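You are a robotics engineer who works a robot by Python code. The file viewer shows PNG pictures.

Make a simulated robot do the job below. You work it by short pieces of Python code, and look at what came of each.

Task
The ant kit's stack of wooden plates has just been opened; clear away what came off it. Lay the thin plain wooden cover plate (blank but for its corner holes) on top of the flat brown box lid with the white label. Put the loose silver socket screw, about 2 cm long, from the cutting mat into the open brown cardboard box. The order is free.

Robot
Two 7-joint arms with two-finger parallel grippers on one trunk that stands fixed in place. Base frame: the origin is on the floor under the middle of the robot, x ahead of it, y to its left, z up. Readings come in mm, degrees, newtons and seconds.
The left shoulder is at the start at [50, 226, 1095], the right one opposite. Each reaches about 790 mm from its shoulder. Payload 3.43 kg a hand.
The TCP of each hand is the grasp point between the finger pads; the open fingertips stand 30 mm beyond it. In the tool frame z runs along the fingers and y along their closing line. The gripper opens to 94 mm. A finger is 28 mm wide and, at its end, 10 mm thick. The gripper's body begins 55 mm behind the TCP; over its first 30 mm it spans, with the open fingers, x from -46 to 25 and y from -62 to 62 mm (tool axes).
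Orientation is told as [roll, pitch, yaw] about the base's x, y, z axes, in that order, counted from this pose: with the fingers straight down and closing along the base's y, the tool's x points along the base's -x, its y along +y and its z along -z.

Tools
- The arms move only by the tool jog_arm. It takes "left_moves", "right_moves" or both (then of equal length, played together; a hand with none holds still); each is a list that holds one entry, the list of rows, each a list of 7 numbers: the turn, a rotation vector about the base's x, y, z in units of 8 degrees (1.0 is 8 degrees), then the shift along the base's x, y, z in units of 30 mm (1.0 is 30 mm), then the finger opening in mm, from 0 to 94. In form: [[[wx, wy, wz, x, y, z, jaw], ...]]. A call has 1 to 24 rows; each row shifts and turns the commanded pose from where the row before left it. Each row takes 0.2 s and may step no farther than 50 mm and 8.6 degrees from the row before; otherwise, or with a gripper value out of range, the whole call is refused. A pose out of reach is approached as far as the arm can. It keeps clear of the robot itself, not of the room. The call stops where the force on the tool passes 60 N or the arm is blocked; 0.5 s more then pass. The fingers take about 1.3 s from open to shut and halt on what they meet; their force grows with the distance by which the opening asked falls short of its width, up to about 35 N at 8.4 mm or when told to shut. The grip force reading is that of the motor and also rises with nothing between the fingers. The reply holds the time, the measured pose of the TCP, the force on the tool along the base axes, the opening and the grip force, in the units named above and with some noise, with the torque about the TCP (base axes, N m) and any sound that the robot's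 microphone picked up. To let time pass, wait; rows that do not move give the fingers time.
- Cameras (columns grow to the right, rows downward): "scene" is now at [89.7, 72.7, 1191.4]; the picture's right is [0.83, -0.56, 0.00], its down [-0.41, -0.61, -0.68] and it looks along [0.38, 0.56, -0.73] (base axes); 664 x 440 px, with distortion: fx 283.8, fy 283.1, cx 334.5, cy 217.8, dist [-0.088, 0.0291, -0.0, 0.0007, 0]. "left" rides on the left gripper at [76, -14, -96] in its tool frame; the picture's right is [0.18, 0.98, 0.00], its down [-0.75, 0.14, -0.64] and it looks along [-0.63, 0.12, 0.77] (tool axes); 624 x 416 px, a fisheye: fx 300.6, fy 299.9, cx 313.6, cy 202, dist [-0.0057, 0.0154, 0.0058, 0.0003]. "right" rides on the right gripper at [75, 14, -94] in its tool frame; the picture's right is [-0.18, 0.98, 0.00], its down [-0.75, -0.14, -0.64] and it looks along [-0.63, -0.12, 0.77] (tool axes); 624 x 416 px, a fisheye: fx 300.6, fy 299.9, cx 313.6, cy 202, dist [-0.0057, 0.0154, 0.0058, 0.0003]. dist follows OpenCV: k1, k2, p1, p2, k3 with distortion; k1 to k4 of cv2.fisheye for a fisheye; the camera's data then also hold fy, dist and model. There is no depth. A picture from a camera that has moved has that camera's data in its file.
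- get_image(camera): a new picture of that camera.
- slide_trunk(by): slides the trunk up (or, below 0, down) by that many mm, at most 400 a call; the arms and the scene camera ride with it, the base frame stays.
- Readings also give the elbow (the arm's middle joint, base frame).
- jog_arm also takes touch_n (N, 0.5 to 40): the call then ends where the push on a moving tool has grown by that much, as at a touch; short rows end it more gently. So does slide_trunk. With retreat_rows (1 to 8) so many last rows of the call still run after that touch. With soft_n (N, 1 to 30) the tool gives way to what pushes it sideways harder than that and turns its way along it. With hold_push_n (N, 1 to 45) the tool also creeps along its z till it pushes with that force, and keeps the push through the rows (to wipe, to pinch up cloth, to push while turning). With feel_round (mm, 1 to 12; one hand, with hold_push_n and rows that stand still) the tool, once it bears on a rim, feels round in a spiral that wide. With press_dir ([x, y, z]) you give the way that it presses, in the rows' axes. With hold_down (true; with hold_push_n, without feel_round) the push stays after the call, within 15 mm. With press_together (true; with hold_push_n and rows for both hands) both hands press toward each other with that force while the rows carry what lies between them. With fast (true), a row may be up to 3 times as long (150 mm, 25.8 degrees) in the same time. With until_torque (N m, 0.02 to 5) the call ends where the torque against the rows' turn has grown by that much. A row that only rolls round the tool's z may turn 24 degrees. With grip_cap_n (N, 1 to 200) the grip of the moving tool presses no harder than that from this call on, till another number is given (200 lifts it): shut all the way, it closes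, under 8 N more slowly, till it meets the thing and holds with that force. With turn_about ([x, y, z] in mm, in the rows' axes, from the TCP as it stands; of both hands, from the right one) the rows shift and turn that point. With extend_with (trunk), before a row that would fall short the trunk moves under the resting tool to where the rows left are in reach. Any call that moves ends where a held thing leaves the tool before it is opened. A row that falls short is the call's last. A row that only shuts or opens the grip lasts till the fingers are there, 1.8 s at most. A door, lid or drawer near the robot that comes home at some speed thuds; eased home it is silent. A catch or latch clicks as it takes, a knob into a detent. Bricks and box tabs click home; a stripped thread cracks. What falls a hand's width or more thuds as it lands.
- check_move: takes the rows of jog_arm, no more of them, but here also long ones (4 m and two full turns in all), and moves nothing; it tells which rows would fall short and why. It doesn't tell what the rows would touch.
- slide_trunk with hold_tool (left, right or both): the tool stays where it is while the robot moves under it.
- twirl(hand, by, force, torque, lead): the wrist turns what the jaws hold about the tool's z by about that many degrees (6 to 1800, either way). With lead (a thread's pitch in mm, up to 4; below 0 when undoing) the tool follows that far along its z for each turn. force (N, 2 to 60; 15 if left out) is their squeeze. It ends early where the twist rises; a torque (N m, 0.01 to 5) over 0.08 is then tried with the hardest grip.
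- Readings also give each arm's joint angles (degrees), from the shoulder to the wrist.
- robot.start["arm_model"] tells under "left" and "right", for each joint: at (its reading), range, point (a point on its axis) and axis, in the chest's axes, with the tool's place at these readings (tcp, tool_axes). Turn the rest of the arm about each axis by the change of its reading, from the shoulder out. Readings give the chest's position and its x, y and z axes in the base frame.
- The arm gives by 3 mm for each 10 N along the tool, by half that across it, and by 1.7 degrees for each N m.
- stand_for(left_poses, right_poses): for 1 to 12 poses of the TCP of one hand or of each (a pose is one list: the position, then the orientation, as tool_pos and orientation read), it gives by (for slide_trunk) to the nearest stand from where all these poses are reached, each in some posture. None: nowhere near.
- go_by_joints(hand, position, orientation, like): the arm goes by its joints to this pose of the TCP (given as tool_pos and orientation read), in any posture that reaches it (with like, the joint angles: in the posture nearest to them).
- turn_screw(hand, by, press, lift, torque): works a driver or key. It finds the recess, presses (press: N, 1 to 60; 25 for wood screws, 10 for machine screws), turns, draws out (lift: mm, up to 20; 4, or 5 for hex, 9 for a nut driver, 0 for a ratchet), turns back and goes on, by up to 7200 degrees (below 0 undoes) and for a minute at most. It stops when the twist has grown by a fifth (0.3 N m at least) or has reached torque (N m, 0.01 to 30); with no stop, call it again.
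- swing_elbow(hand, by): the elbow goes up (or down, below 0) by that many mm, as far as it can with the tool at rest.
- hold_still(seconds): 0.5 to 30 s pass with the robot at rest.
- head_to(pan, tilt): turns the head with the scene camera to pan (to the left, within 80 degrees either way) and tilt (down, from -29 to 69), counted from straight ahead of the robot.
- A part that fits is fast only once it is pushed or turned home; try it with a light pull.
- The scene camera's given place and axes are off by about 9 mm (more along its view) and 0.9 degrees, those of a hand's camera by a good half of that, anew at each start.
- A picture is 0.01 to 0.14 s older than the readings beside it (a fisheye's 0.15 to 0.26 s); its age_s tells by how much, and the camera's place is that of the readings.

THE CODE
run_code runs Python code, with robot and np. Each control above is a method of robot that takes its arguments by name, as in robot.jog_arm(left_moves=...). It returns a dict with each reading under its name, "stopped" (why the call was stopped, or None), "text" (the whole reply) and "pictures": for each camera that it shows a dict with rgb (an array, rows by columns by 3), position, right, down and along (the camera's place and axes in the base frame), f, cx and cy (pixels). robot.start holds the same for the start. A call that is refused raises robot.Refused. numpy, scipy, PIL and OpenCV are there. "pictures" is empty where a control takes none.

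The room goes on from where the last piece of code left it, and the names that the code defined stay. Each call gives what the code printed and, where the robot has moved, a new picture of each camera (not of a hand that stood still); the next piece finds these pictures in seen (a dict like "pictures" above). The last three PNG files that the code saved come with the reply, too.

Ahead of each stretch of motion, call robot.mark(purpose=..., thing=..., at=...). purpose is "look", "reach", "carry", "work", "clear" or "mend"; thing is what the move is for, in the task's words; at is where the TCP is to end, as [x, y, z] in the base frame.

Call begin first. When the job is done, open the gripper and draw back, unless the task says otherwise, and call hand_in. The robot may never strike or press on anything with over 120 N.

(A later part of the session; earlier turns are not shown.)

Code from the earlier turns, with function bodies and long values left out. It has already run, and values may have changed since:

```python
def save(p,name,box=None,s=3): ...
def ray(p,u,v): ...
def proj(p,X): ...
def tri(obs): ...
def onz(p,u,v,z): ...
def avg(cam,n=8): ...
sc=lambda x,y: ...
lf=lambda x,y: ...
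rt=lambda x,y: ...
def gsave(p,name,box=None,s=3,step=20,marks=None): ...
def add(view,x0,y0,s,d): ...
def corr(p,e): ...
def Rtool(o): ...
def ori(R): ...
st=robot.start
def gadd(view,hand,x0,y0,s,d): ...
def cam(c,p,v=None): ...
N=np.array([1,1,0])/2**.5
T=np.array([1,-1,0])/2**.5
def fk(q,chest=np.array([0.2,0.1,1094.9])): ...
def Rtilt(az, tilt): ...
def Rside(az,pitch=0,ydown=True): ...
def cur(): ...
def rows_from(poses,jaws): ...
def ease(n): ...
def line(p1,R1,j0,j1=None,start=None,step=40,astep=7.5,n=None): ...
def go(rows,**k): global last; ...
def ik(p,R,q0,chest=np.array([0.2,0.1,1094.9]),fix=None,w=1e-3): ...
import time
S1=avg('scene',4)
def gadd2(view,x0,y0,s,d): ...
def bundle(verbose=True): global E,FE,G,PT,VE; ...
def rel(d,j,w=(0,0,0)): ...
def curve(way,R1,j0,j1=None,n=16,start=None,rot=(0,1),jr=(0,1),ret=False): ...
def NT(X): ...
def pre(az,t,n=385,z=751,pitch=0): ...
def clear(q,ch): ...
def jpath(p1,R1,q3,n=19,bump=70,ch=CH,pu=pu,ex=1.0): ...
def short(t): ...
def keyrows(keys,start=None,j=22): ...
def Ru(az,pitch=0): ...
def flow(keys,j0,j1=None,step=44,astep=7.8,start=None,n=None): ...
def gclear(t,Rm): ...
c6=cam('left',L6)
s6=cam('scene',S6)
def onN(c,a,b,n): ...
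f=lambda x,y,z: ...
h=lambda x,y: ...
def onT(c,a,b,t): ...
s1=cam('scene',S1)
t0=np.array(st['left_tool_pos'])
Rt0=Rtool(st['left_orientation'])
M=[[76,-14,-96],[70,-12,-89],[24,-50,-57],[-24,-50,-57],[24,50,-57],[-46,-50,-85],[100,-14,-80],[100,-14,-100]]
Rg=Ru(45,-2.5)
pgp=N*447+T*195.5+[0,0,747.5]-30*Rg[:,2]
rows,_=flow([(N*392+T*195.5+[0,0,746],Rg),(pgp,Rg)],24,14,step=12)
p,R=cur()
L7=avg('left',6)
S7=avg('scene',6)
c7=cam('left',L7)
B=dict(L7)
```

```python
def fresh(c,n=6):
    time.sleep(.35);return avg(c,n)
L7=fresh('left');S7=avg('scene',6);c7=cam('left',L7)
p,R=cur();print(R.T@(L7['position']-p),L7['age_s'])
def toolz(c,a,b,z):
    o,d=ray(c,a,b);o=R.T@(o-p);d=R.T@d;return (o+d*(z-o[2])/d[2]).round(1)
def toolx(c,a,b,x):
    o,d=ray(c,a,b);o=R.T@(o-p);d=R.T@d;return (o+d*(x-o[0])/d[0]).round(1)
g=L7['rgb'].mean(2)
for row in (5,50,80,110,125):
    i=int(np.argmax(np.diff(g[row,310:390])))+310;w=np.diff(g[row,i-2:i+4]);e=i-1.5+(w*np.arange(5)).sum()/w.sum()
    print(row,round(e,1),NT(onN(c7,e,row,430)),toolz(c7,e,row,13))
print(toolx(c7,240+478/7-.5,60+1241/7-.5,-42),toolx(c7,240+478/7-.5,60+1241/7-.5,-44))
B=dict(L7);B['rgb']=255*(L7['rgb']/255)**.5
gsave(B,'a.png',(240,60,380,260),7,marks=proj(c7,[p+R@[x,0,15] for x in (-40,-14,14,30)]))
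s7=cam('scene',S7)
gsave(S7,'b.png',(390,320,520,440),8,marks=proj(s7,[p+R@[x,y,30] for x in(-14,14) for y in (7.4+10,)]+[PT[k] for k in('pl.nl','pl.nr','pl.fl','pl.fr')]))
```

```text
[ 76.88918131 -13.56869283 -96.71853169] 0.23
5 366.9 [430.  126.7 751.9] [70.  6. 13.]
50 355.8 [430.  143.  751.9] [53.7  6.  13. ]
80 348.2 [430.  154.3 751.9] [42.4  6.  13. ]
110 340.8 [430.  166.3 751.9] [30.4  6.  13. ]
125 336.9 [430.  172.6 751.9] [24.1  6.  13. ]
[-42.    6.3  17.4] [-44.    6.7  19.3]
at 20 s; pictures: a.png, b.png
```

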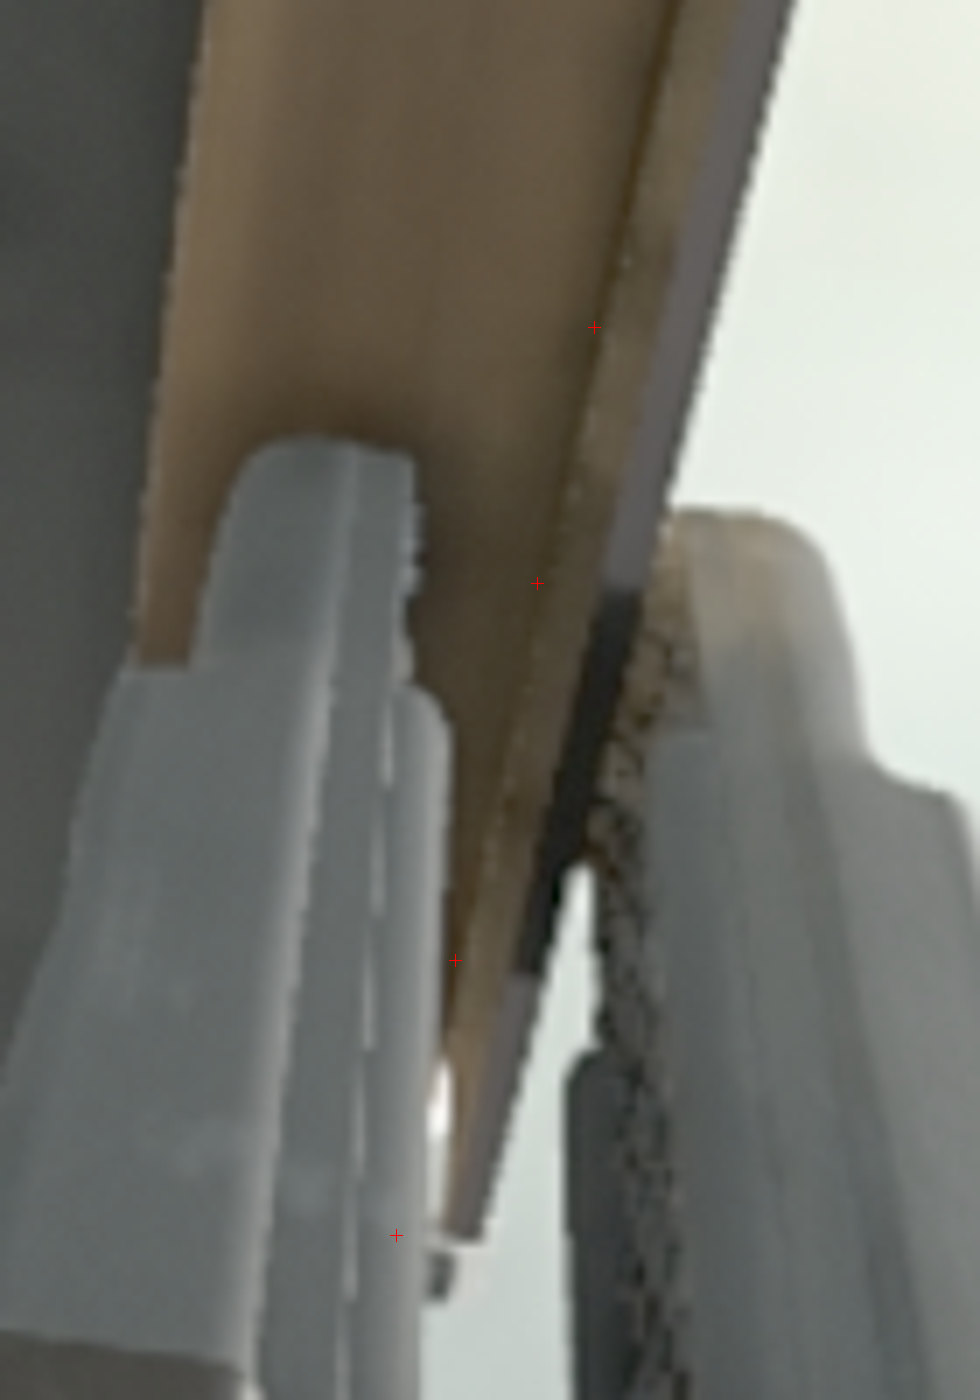

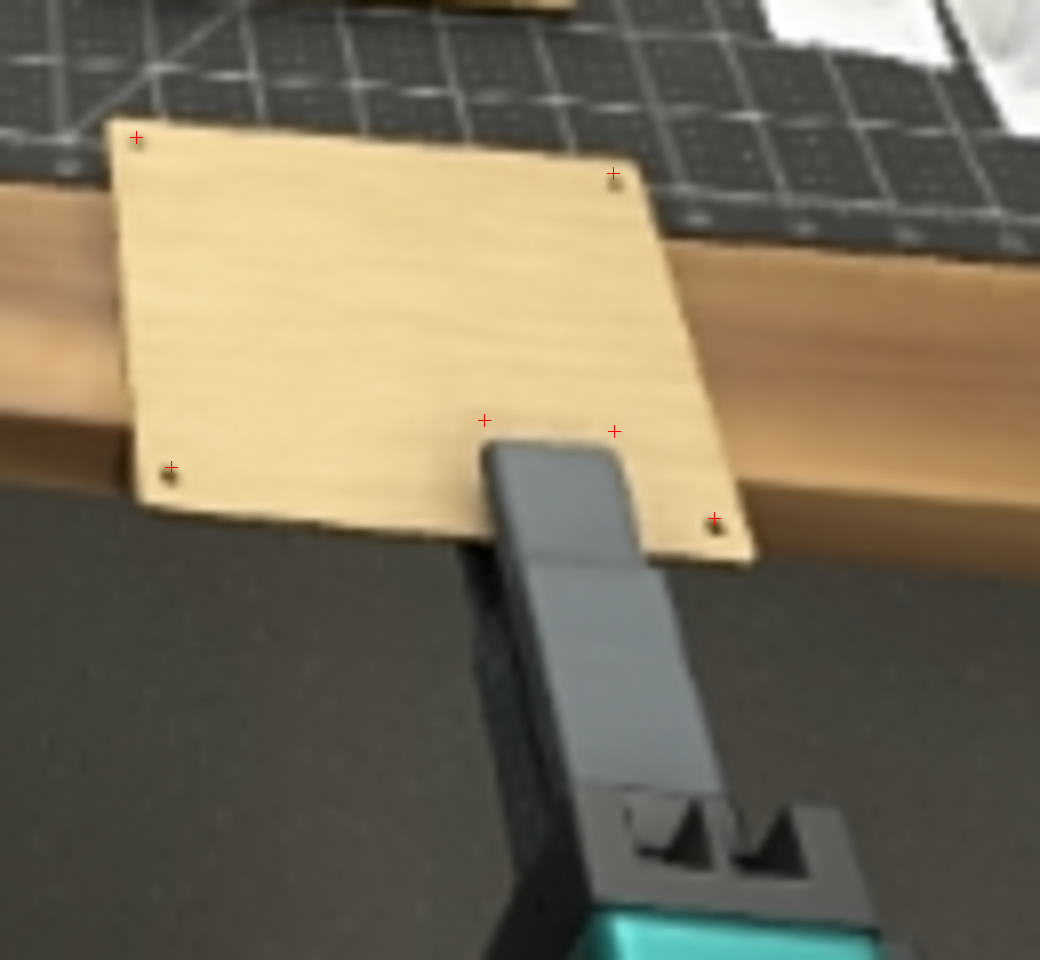

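```python
go([rel([0,0,4.7],14)]+[rel([0,0,0],0)]*3,grip_cap_n=25)
p,R=cur();print(NT(p))
L8=fresh('left');S8=avg('scene',6);c8=cam('left',L8)
B=dict(L8);B['rgb']=255*(L8['rgb']/255)**.5
gsave(B,'a.png',(240,60,380,260),6)
gsave(S8,'b.png',(390,320,520,440),8)
```

```text
clock: 21.9
left_tool_pos: [433.5, 155.7, 751.1]
left_orientation: [91.8, 0.0, -44.9]
left_wrist_force: [-0.6, -0.5, -0.7]
left_mean force: [-0.37, 0.07, 0.05]
left_ft_torque: [-0.02, -0.03, 0.01]
left_gripper_width: 1.7
left_finger_force: 22.3
left_joint angles: [10.4, 6.7, -53.7, 82.1, -78.8, -96.9, 6.7]
left_elbow: [116.7, 247.5, 799.7]
right_tool_pos: [342.7, 48.5, 1099.2]
right_orientation: [0.0, 0.0, 0.0]
right_wrist_force: [-0.8, 0.0, 0.3]
right_mean force: [-0.21, 0.02, 0.0]
right_ft_torque: [0.01, 0.03, 0.0]
right_gripper_width: 94.0
right_finger_force: 0.3
right_joint angles: [108.4, 4.7, -73.3, 91.6, -70.4, 106.8, -87.4]
right_elbow: [339.8, -230.5, 1197.4]
left joints allow a turn about the tool's z of: [180.0, -160.0]
trunk travel left (down, up): [-123.0, 144.0]
chest position: [-0.3, 0.4, 1096.2]
chest axes: [[1.0, 0.0, 0.0], [0.0, 1.0, 0.0], [0.0, 0.0, 1.0]]
head pan, tilt: [52.0, 28.1]
[416.6 196.4 751.1]
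at 22 s; pictures: scene, left, a.png, b.png
```

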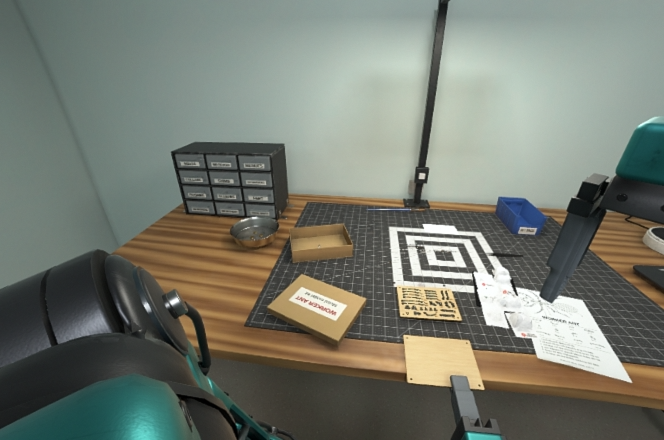

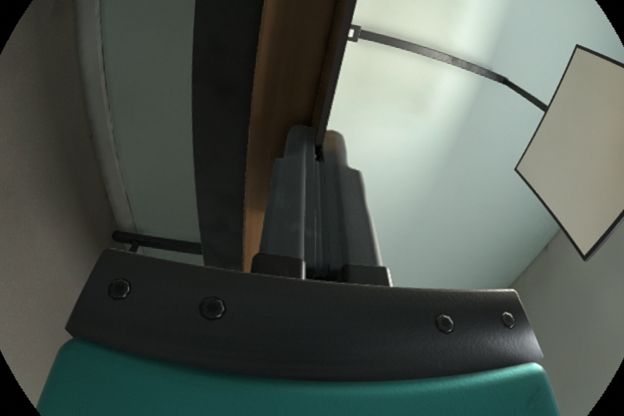

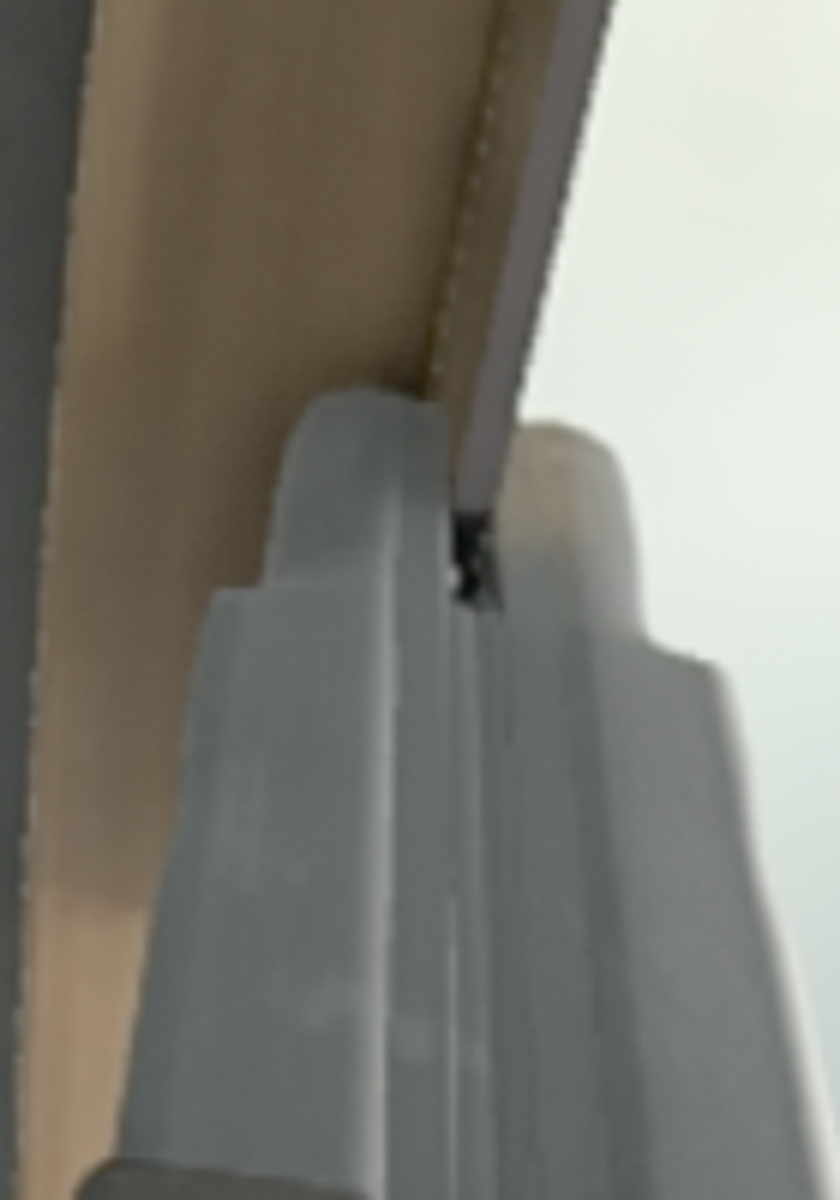

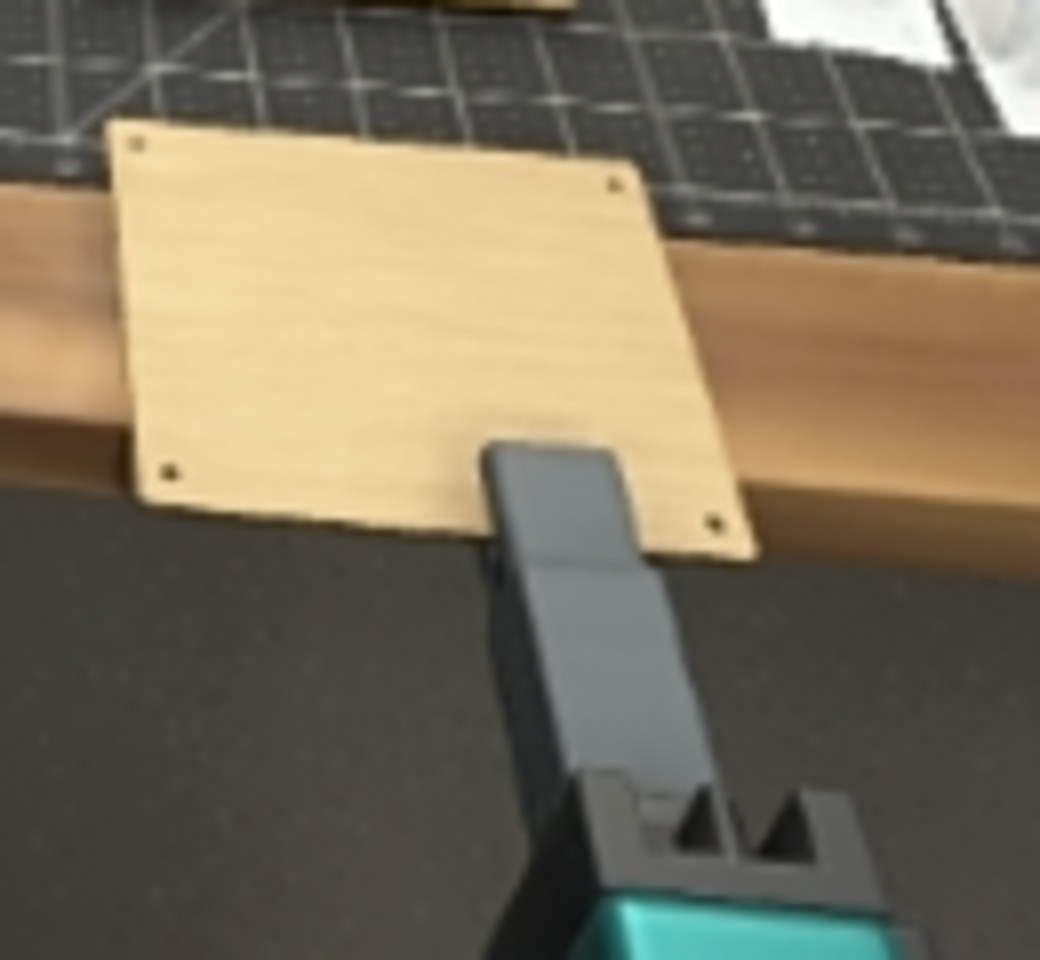

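```python
A,D=PT['lid.a'],PT['lid.d'];el=(D-A)/np.linalg.norm(D-A);en=np.array([el[1],-el[0],0]);azl=np.degrees(np.arctan2(en[1],en[0]))
Rp=Ru(azl);tip=A+62*el-3*en+[0,0,1.5];ppl=tip-30*en
print(azl,NT(tip),'body',NT(ppl+Rp@[25,-50,-55]),'cam',NT(ppl+Rp@[92,-25,-90]))
rows,poses=flow([(p+[0,0,50],Ru(45,-1)),(ppl+[0,0,34]-8*en,Rp),(ppl+[0,0,13]-1*en,Rp)],0,step=36)
for t,Rm in poses: print(NT(t),NT(t+Rm@[25,-50,-55])[0],NT(t+Rm@[88,0,120]))
c=robot.check_move(left_moves=[rows]);print(len(rows),c['text'])
if 'every row' in c['text']:
    robot.mark(purpose="carry",thing="plain wooden cover plate",at=ppl.round().tolist())
    go(rows)
    L9=fresh('left');S9=avg('scene',6);c9=cam('left',L9);p,R=cur();print(p-ppl)
    gsave(L9,'a.png',(150,0,450,290),4,marks=proj(c9,[A+el*s for s in (0,30,62,100)]+[PT['lid.b']]))
    gsave(S9,'b.png',(220,260,400,420),7)
```

```text
23.034886588604742 [508.5 -77.2 772.2] body [ 439.  -132.2  722.2] cam [ 431.6 -207.4  747.2]
[416.6 196.4 751.1] 363.2 [536.4 108.2 754.9]
[416.6 196.4 760.3] 363.1 [536.5 108.3 763.8]
[417.4 192.6 783.7] 363.6 [537.8 105.1 786.4]
[423.5 161.7 795.3] 370.5 [547.4  79.3 797.3]
[429.9 128.8 799.8] 378.1 [557.3  51.9 801.6]
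[436.5  95.7 802.2] 385.9 [567.1  24.5 803.7]
[443.   62.5 803.5] 393.8 [576.7  -2.8 804.6]
[449.5  29.3 804. ] 401.8 [586.  -30.1 805. ]
[456.2  -3.9 804.2] 410.0 [595.2 -57.2 804.9]
[463.1 -37.1 803.7] 418.5 [604.3 -84.1 804.1]
[470.4 -70.1 801.8] 427.6 [ 613.5 -110.8  802. ]
[477.1 -89.9 794. ] 435.4 [ 621.3 -126.7  794. ]
[479.8 -88.8 785.2] 438.1 [ 624.  -125.6  785.2]
12 every row is in reach
clock: 24.7
left_tool_pos: [275.8, 401.3, 783.4]
left_orientation: [90.3, -0.2, -66.9]
left_wrist_force: [-0.3, 0.7, -0.9]
left_ft_torque: [-0.03, 0.03, -0.01]
left_gripper_width: 1.7
left_finger_force: 21.4
left_joint angles: [-29.3, 71.9, -45.8, 120.0, -73.7, -88.7, 42.5]
left_elbow: [7.5, 512.2, 995.6]
right_tool_pos: [342.8, 48.6, 1099.2]
right_orientation: [0.0, 0.0, 0.0]
right_wrist_force: [-0.7, 0.2, -0.5]
right_ft_torque: [0.0, -0.02, -0.04]
right_gripper_width: 94.0
right_finger_force: 0.1
right_joint angles: [108.4, 4.7, -73.2, 91.6, -70.3, 106.8, -87.4]
right_elbow: [339.8, -230.5, 1197.4]
left joints allow a turn about the tool's z of: [210.0, -130.0]
trunk travel left (down, up): [-123.0, 144.0]
chest position: [-0.3, 0.4, 1096.2]
chest axes: [[1.0, 0.0, 0.0], [0.0, 1.0, 0.0], [0.0, 0.0, 1.0]]
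head pan, tilt: [52.0, 28.1]
[-1.54655003 -1.14651438 11.17570809]
at 25 s; pictures: scene, left, a.png, b.png
```

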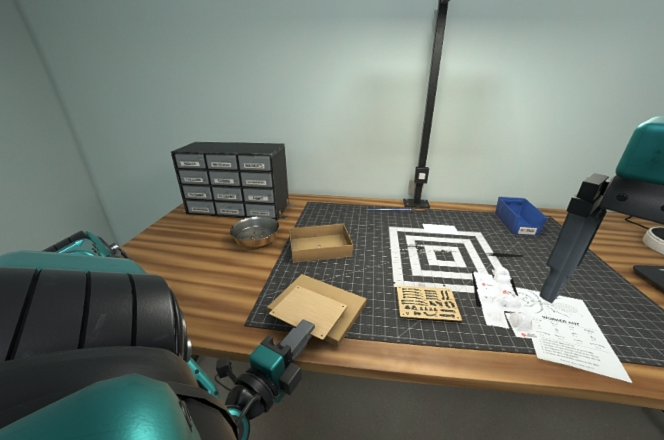

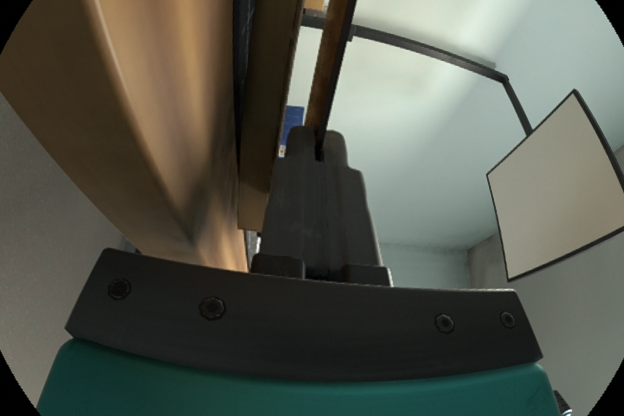

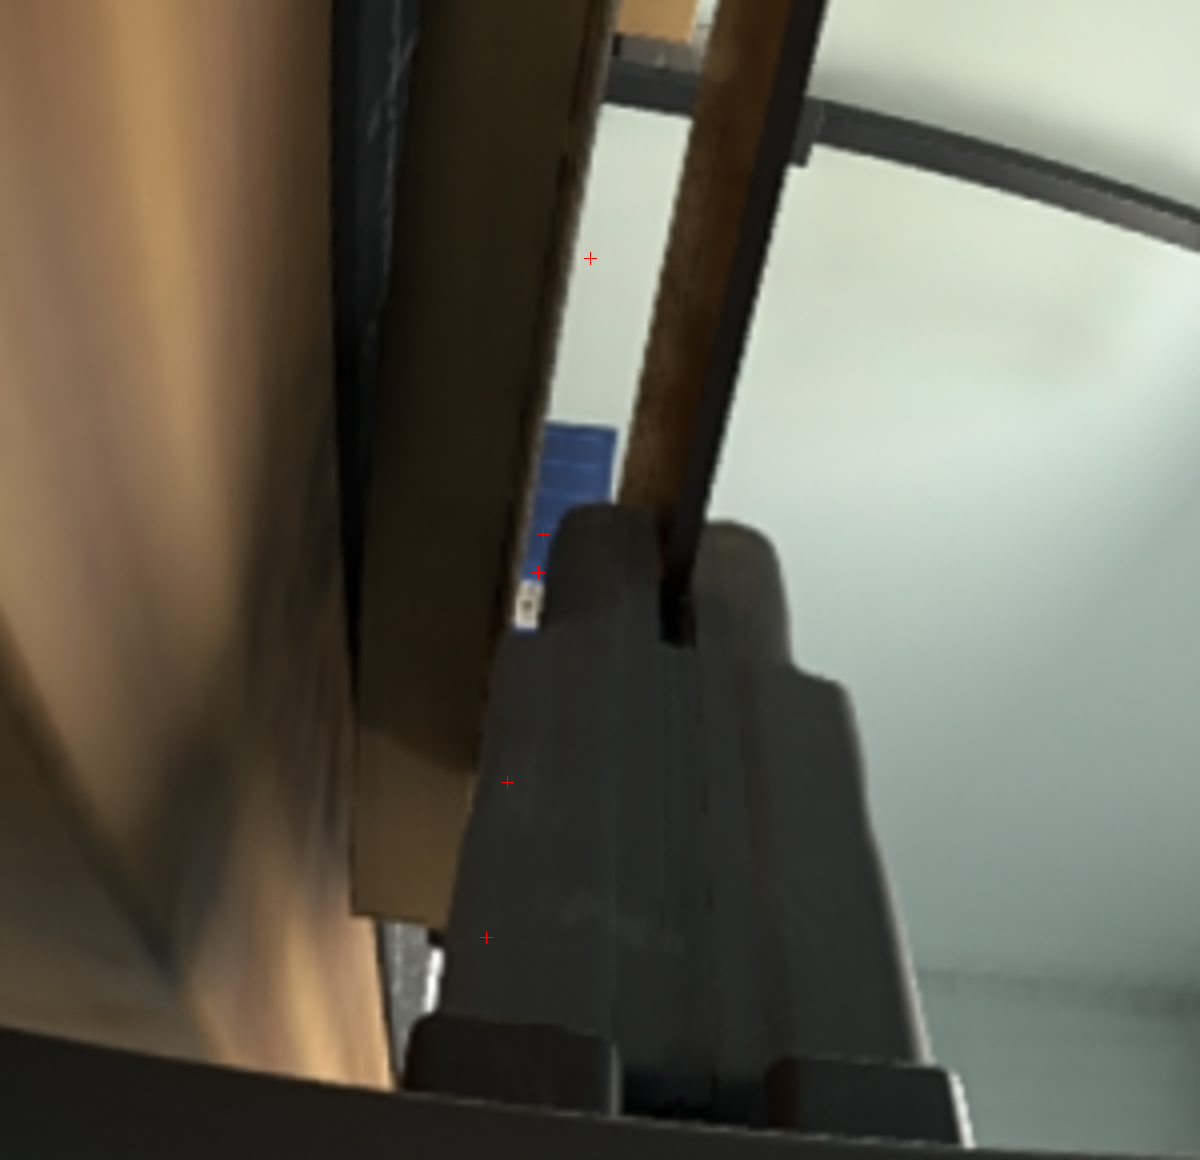

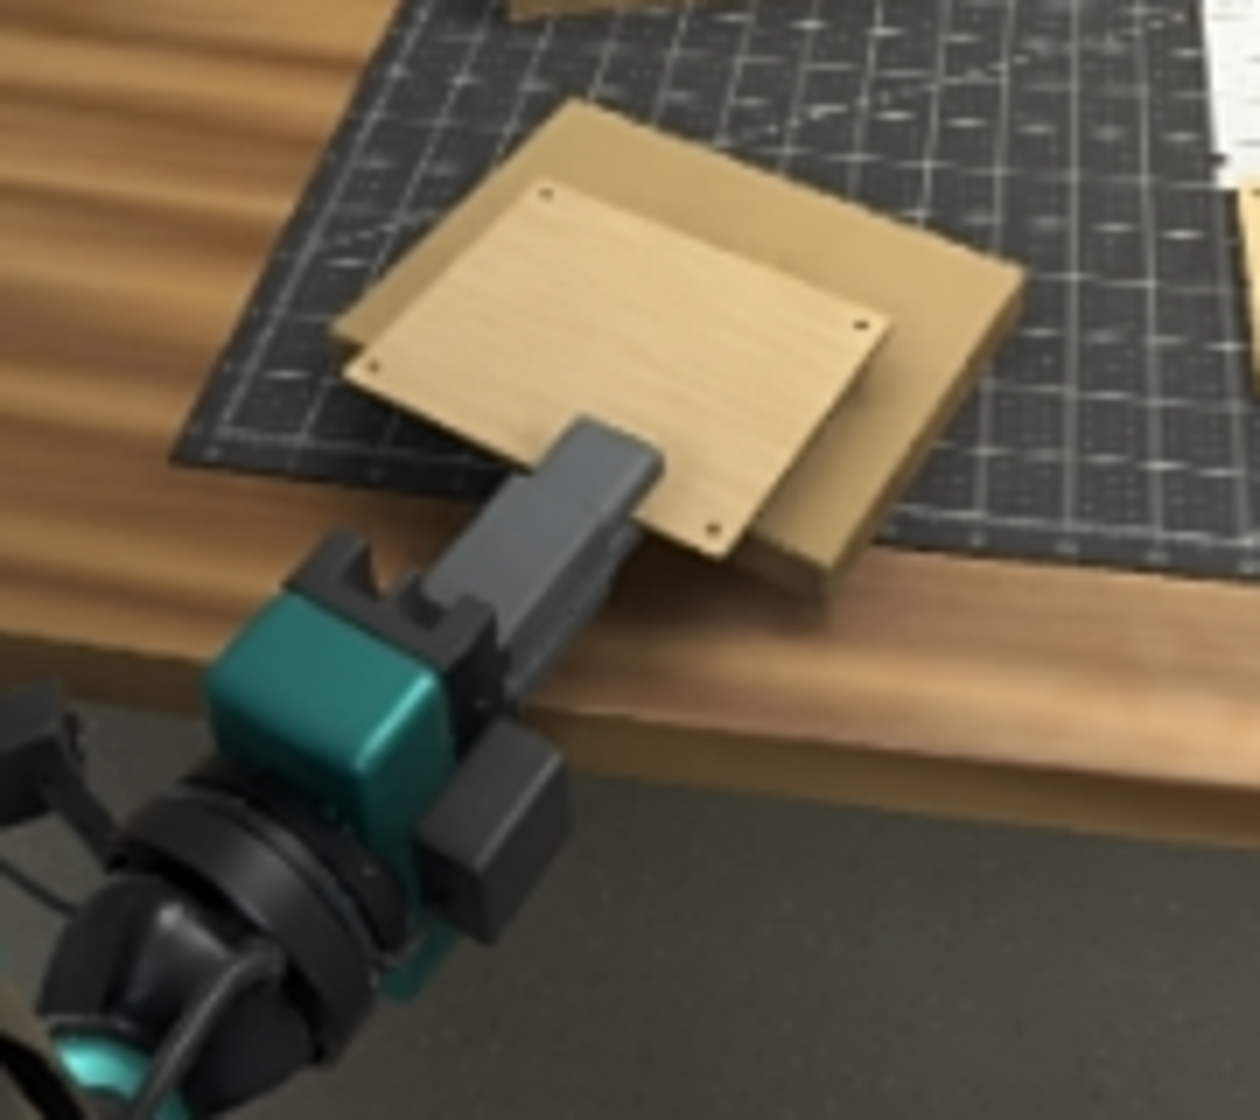

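```python
s9=cam('scene',S9)
H=lambda x,y:(150+x/4-.5,y/4-.5)
Sx=lambda x,y:(220+x/7-.5,260+y/7-.5)
tl=lambda X:(R.T@(X-p)).round(1)
for nm,xy in [('lid near top',(546,258)),('lid near top',(510,535)),('lid near bottom',(388,258)),('lid bottom',(362,600)),('a bottom',(353,915))]:
    print(nm,toolz(c9,*H(*xy),35))
print('lid far top',toolz(c9,*H(573,258),166),'plate far bottom',toolz(c9,*H(667,258),121),toolz(c9,*H(620,490),121),'plate near top',toolz(c9,*H(767,258),15),'bottom',toolz(c9,*H(733,258),15))
print('lower finger outside',toolx(c9,*H(546,620),13),toolx(c9,*H(508,632),13),toolx(c9,*H(438,1005),13),toolx(c9,*H(412,1022),14))
zl=768.5
for nm,xy,z in [('a',(829,572),zl),('b',(1030,272),zl),('c',(574,97),zl),('d',(329,330),zl),('pnl',(341,376),785),('pnr',(722,559),785),('pfr',(892,319),785),('pfl',(542,174),785),('finger',(625,433),793),('edge',(700,728),750),('edge',(100,648),750)]:
    print(nm,tl(onz(s9,*Sx(*xy),z)))
print(tri([(c9,*H(353,915)),(s9,*Sx(824,601))]),tl(tri([(c9,*H(353,915)),(s9,*Sx(824,601))])[0]))
B=dict(L9);B['rgb']=255*(L9['rgb']/255)**.45
gsave(B,'a.png',(200,0,400,290),5)
```

```text
lid near top [ 37.8 -17.3  35. ]
lid near top [  4.7 -16.8  35. ]
lid near bottom [ 35.6 -33.6  35. ]
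lid bottom [ -6.7 -33.5  35. ]
a bottom [-61.  -33.4  35. ]
lid far top [  5.7 -17.2 166. ] plate far bottom [ 19.6  -0.2 121. ] [-26.8  -0.5 121. ] plate near top [46.3  2.2 15. ] bottom [45.7 -0.7 15. ]
lower finger outside [ 13.  -11.4   3.7] [ 13.  -14.5   0.8] [ 13.  -14.9 -41.8] [ 14.  -16.2 -44.2]
a [-62.2 -15.3  31.8]
b [-63.4 -16.  164.9]
c [115.6 -15.4 166.1]
d [116.1 -14.7  33.6]
pnl [88.2  1.9  9.7]
pnr [-41.8   1.4  10.1]
pfr [-41.1   0.9 110. ]
pfl [ 89.2   1.3 111.6]
finger [ 0.   9.5 27.6]
edge [-49.4 -33.5 -15.4]
edge [105.5 -32.6 -77.7]
(array([330.8, 360. , 750.9]), [0.5, 0.5]) [-59.5 -32.9  34.2]
at 25 s; pictures: a.png
```

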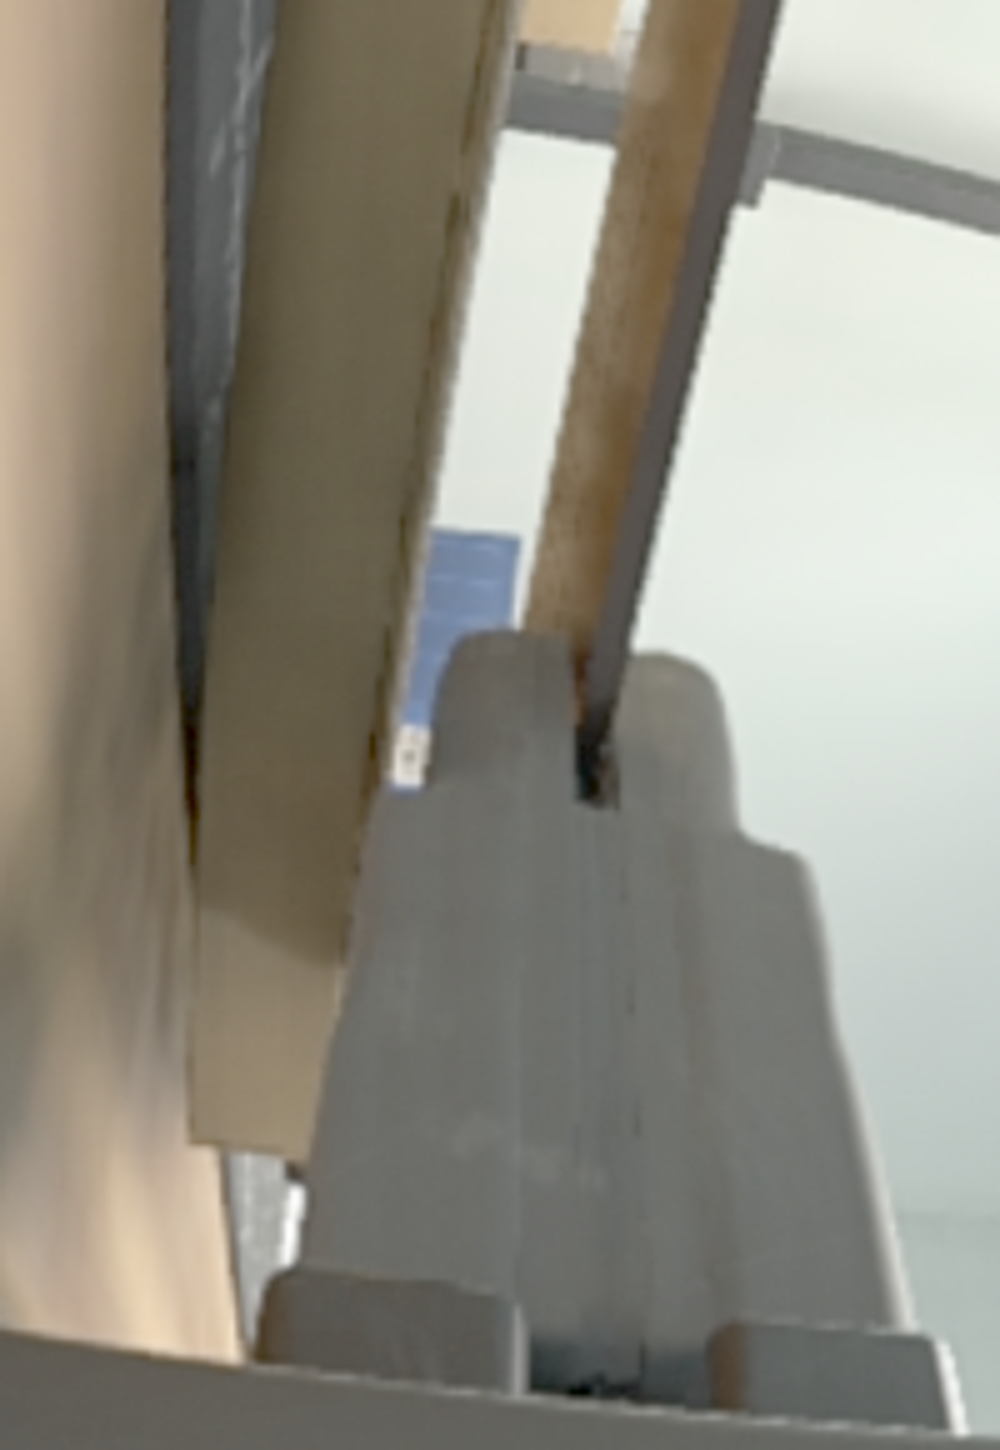

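```python
robot.mark(purpose="carry",thing="plain wooden cover plate",at=(p+[0,0,-15.3]).round().tolist())
go([rel([0,0,-d],0) for d in (3,5,4,2.3,1)],touch_n=3)
L10=fresh('left');c10=cam('left',L10);p,R=cur()
B=dict(L10);B['rgb']=255*(L10['rgb']/255)**.45
gsave(B,'a.png',(200,0,400,290),5)
```

```text
clock: 26.3
left_tool_pos: [277.9, 401.2, 772.1]
left_orientation: [90.4, -0.1, -66.9]
left_wrist_force: [-0.4, -0.3, 1.0]
left_ft_torque: [0.04, -0.02, 0.01]
left_gripper_width: 1.7
left_finger_force: 21.9
left_joint angles: [-28.5, 69.7, -46.1, 117.6, -74.6, -87.4, 42.8]
left_elbow: [5.9, 505.2, 984.0]
right_tool_pos: [342.7, 48.5, 1099.1]
right_orientation: [0.0, 0.0, 0.0]
right_wrist_force: [-0.1, -0.3, 0.8]
right_ft_torque: [-0.01, 0.02, -0.01]
right_gripper_width: 94.0
right_finger_force: 0.0
right_joint angles: [108.4, 4.7, -73.3, 91.6, -70.3, 106.8, -87.4]
right_elbow: [339.8, -230.5, 1197.4]
left joints allow a turn about the tool's z of: [210.0, -130.0]
trunk travel left (down, up): [-123.0, 143.0]
chest position: [-0.4, 0.4, 1096.1]
chest axes: [[1.0, 0.0, 0.0001], [0.0, 1.0, 0.0001], [-0.0001, -0.0001, 1.0]]
head pan, tilt: [52.0, 28.1]
stopped in row 5 (left hand): the force on the tool changed by as much as was asked; the commanded pose now lies on the row's line, as far along as the tool got
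at 26 s; pictures: scene, left, a.png
```

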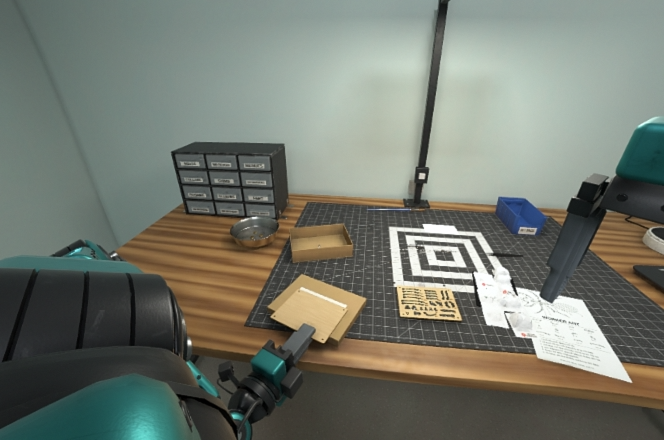

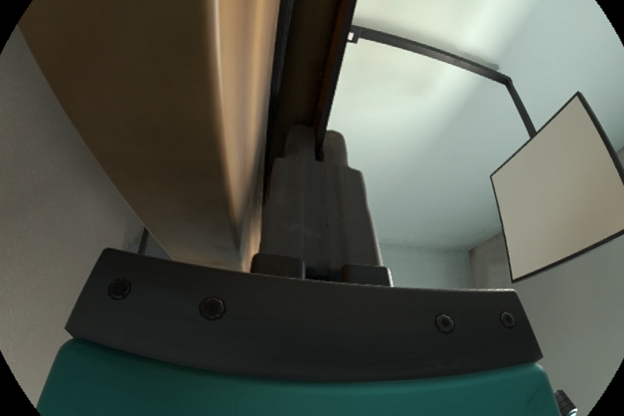

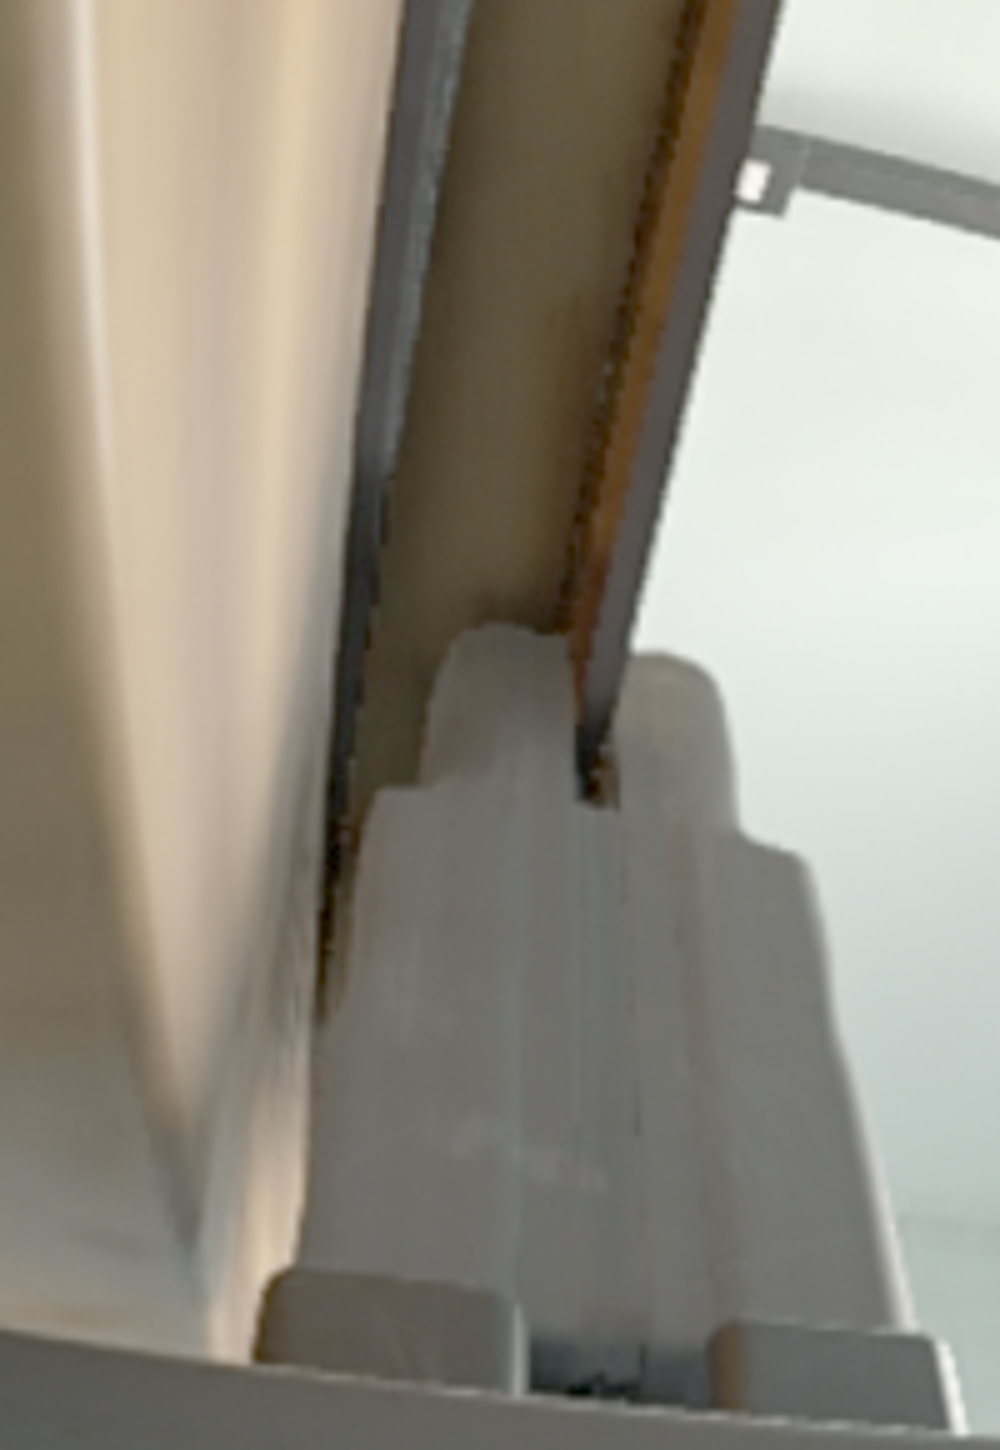

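```python
L10=avg('left',8);c10=cam('left',L10);S10=avg('scene',6);s10=cam('scene',S10)
print(R.T@(L10['position']-p))
H=lambda x,y:(200+x/5-.5,y/5-.5)
print('lid top',toolz(c10,*H(641,200),33),'gap top',toolz(c10,*H(662,200),115),'plate bottom',toolz(c10,*H(690,200),14),'lid bottom',toolz(c10,*H(428,200),33),toolz(c10,*H(370,650),33))
B=dict(L10);B['rgb']=255*(L10['rgb']/255*2.5).clip(0,1)**.6
gsave(B,'a.png',(240,0,380,220),6)
gsave(S10,'b.png',(220,260,400,420),7)
```

```text
[ 77.29043935 -13.59090972 -96.62238436]
lid top [52.6 -2.8 33. ] gap top [ 41.4   6.3 115. ] plate bottom [56. -1. 14.] lid bottom [ 49.6 -19.4  33. ] [  8.  -18.7  33. ]
at 26 s; pictures: a.png, b.png
```

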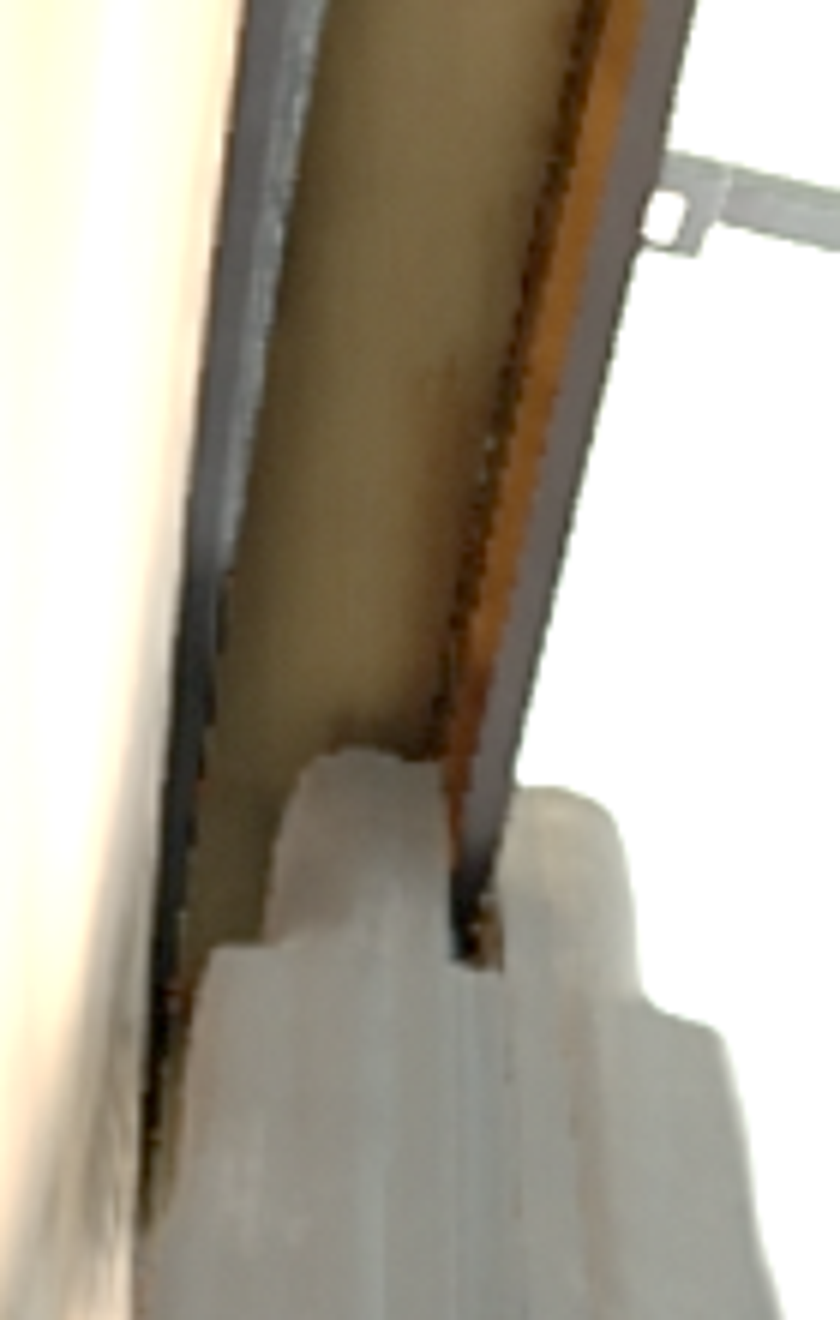

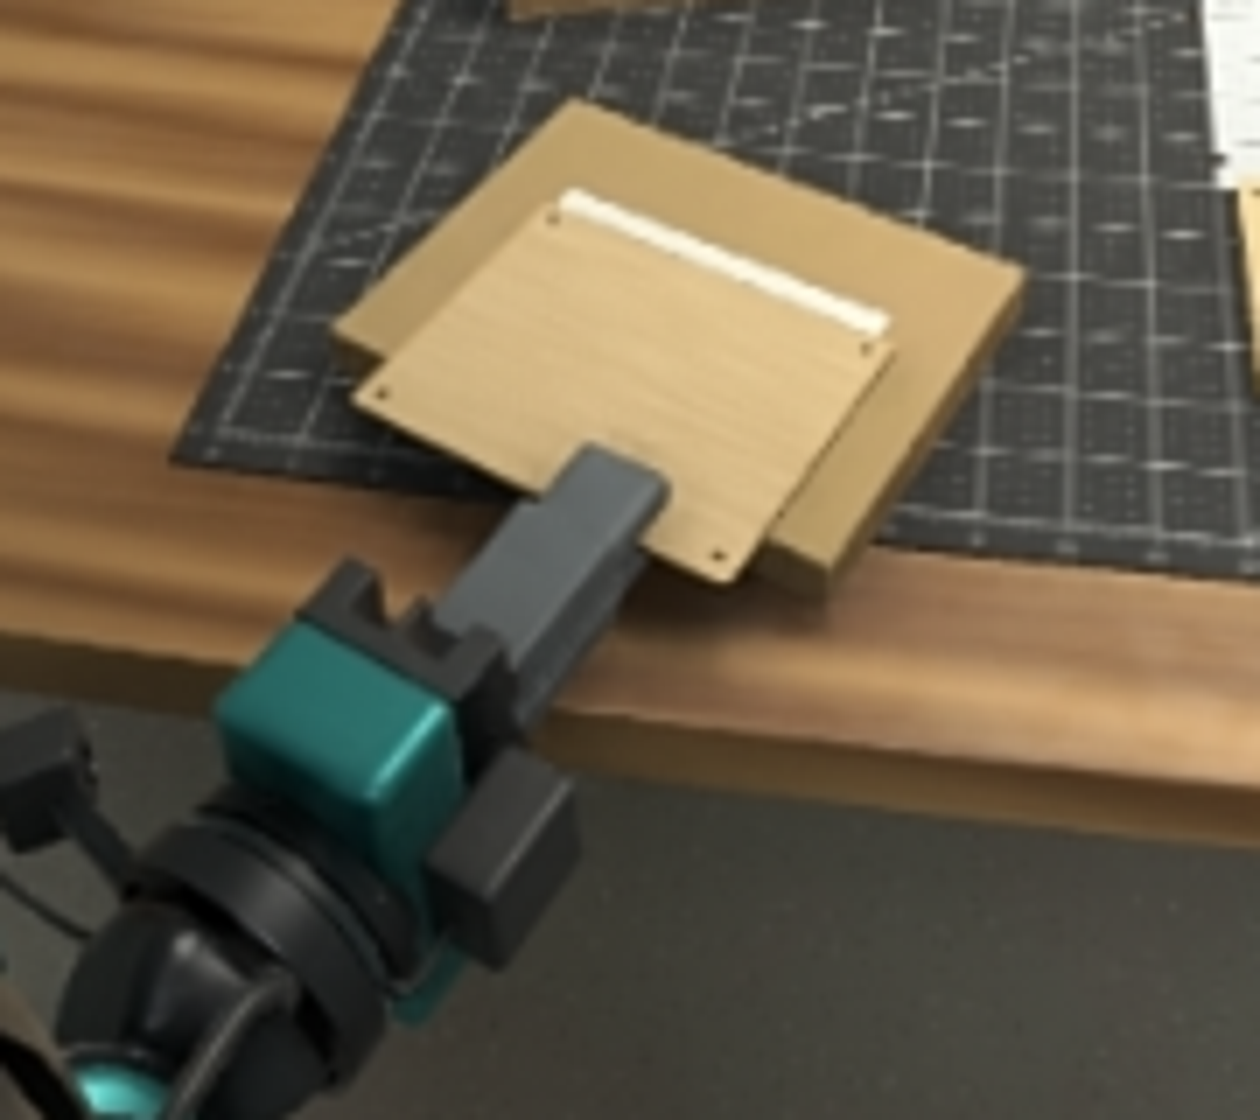

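```python
p_set=p.copy()
robot.mark(purpose="clear",thing="plain wooden cover plate",at=(p-26*en).round().tolist())
go([rel([0,0,0],10)]*2+[rel(-d*en,10) for d in (5,10,8,3)])
L11=avg('left',8);c11=cam('left',L11);S11=avg('scene',6);p,R=cur();print((p-p_set)@en,(p-p_set)@el,(p-p_set)[2])
B=dict(L11);B['rgb']=255*(L11['rgb']/255*2.5).clip(0,1)**.6
gsave(B,'a.png',(240,0,380,220),6)
gsave(S11,'b.png',(220,260,400,420),7)
```

```text
clock: 28.3
left_tool_pos: [253.0, 391.5, 772.3]
left_orientation: [90.3, -0.1, -66.9]
left_wrist_force: [-0.4, -0.8, 0.0]
left_ft_torque: [0.02, -0.01, 0.03]
left_gripper_width: 9.6
left_finger_force: 0.1
left_joint angles: [-31.4, 68.9, -47.7, 118.9, -77.7, -90.8, 42.4]
left_elbow: [0.0, 506.5, 985.1]
right_tool_pos: [342.7, 48.5, 1099.2]
right_orientation: [0.0, 0.0, 0.0]
right_wrist_force: [0.3, -0.1, -0.1]
right_ft_torque: [-0.01, 0.0, 0.02]
right_gripper_width: 94.0
right_finger_force: 0.1
right_joint angles: [108.4, 4.7, -73.2, 91.6, -70.3, 106.8, -87.4]
right_elbow: [339.8, -230.5, 1197.4]
left joints allow a turn about the tool's z of: [210.0, -130.0]
trunk travel left (down, up): [-123.0, 143.0]
chest position: [-0.3, 0.4, 1096.2]
chest axes: [[1.0, 0.0, 0.0], [0.0, 1.0, 0.0], [0.0, 0.0, 1.0]]
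head pan, tilt: [52.0, 28.1]
-26.71017054974189 0.8165716157813175 0.1999999999999318
at 28 s; pictures: scene, left, a.png, b.png
```

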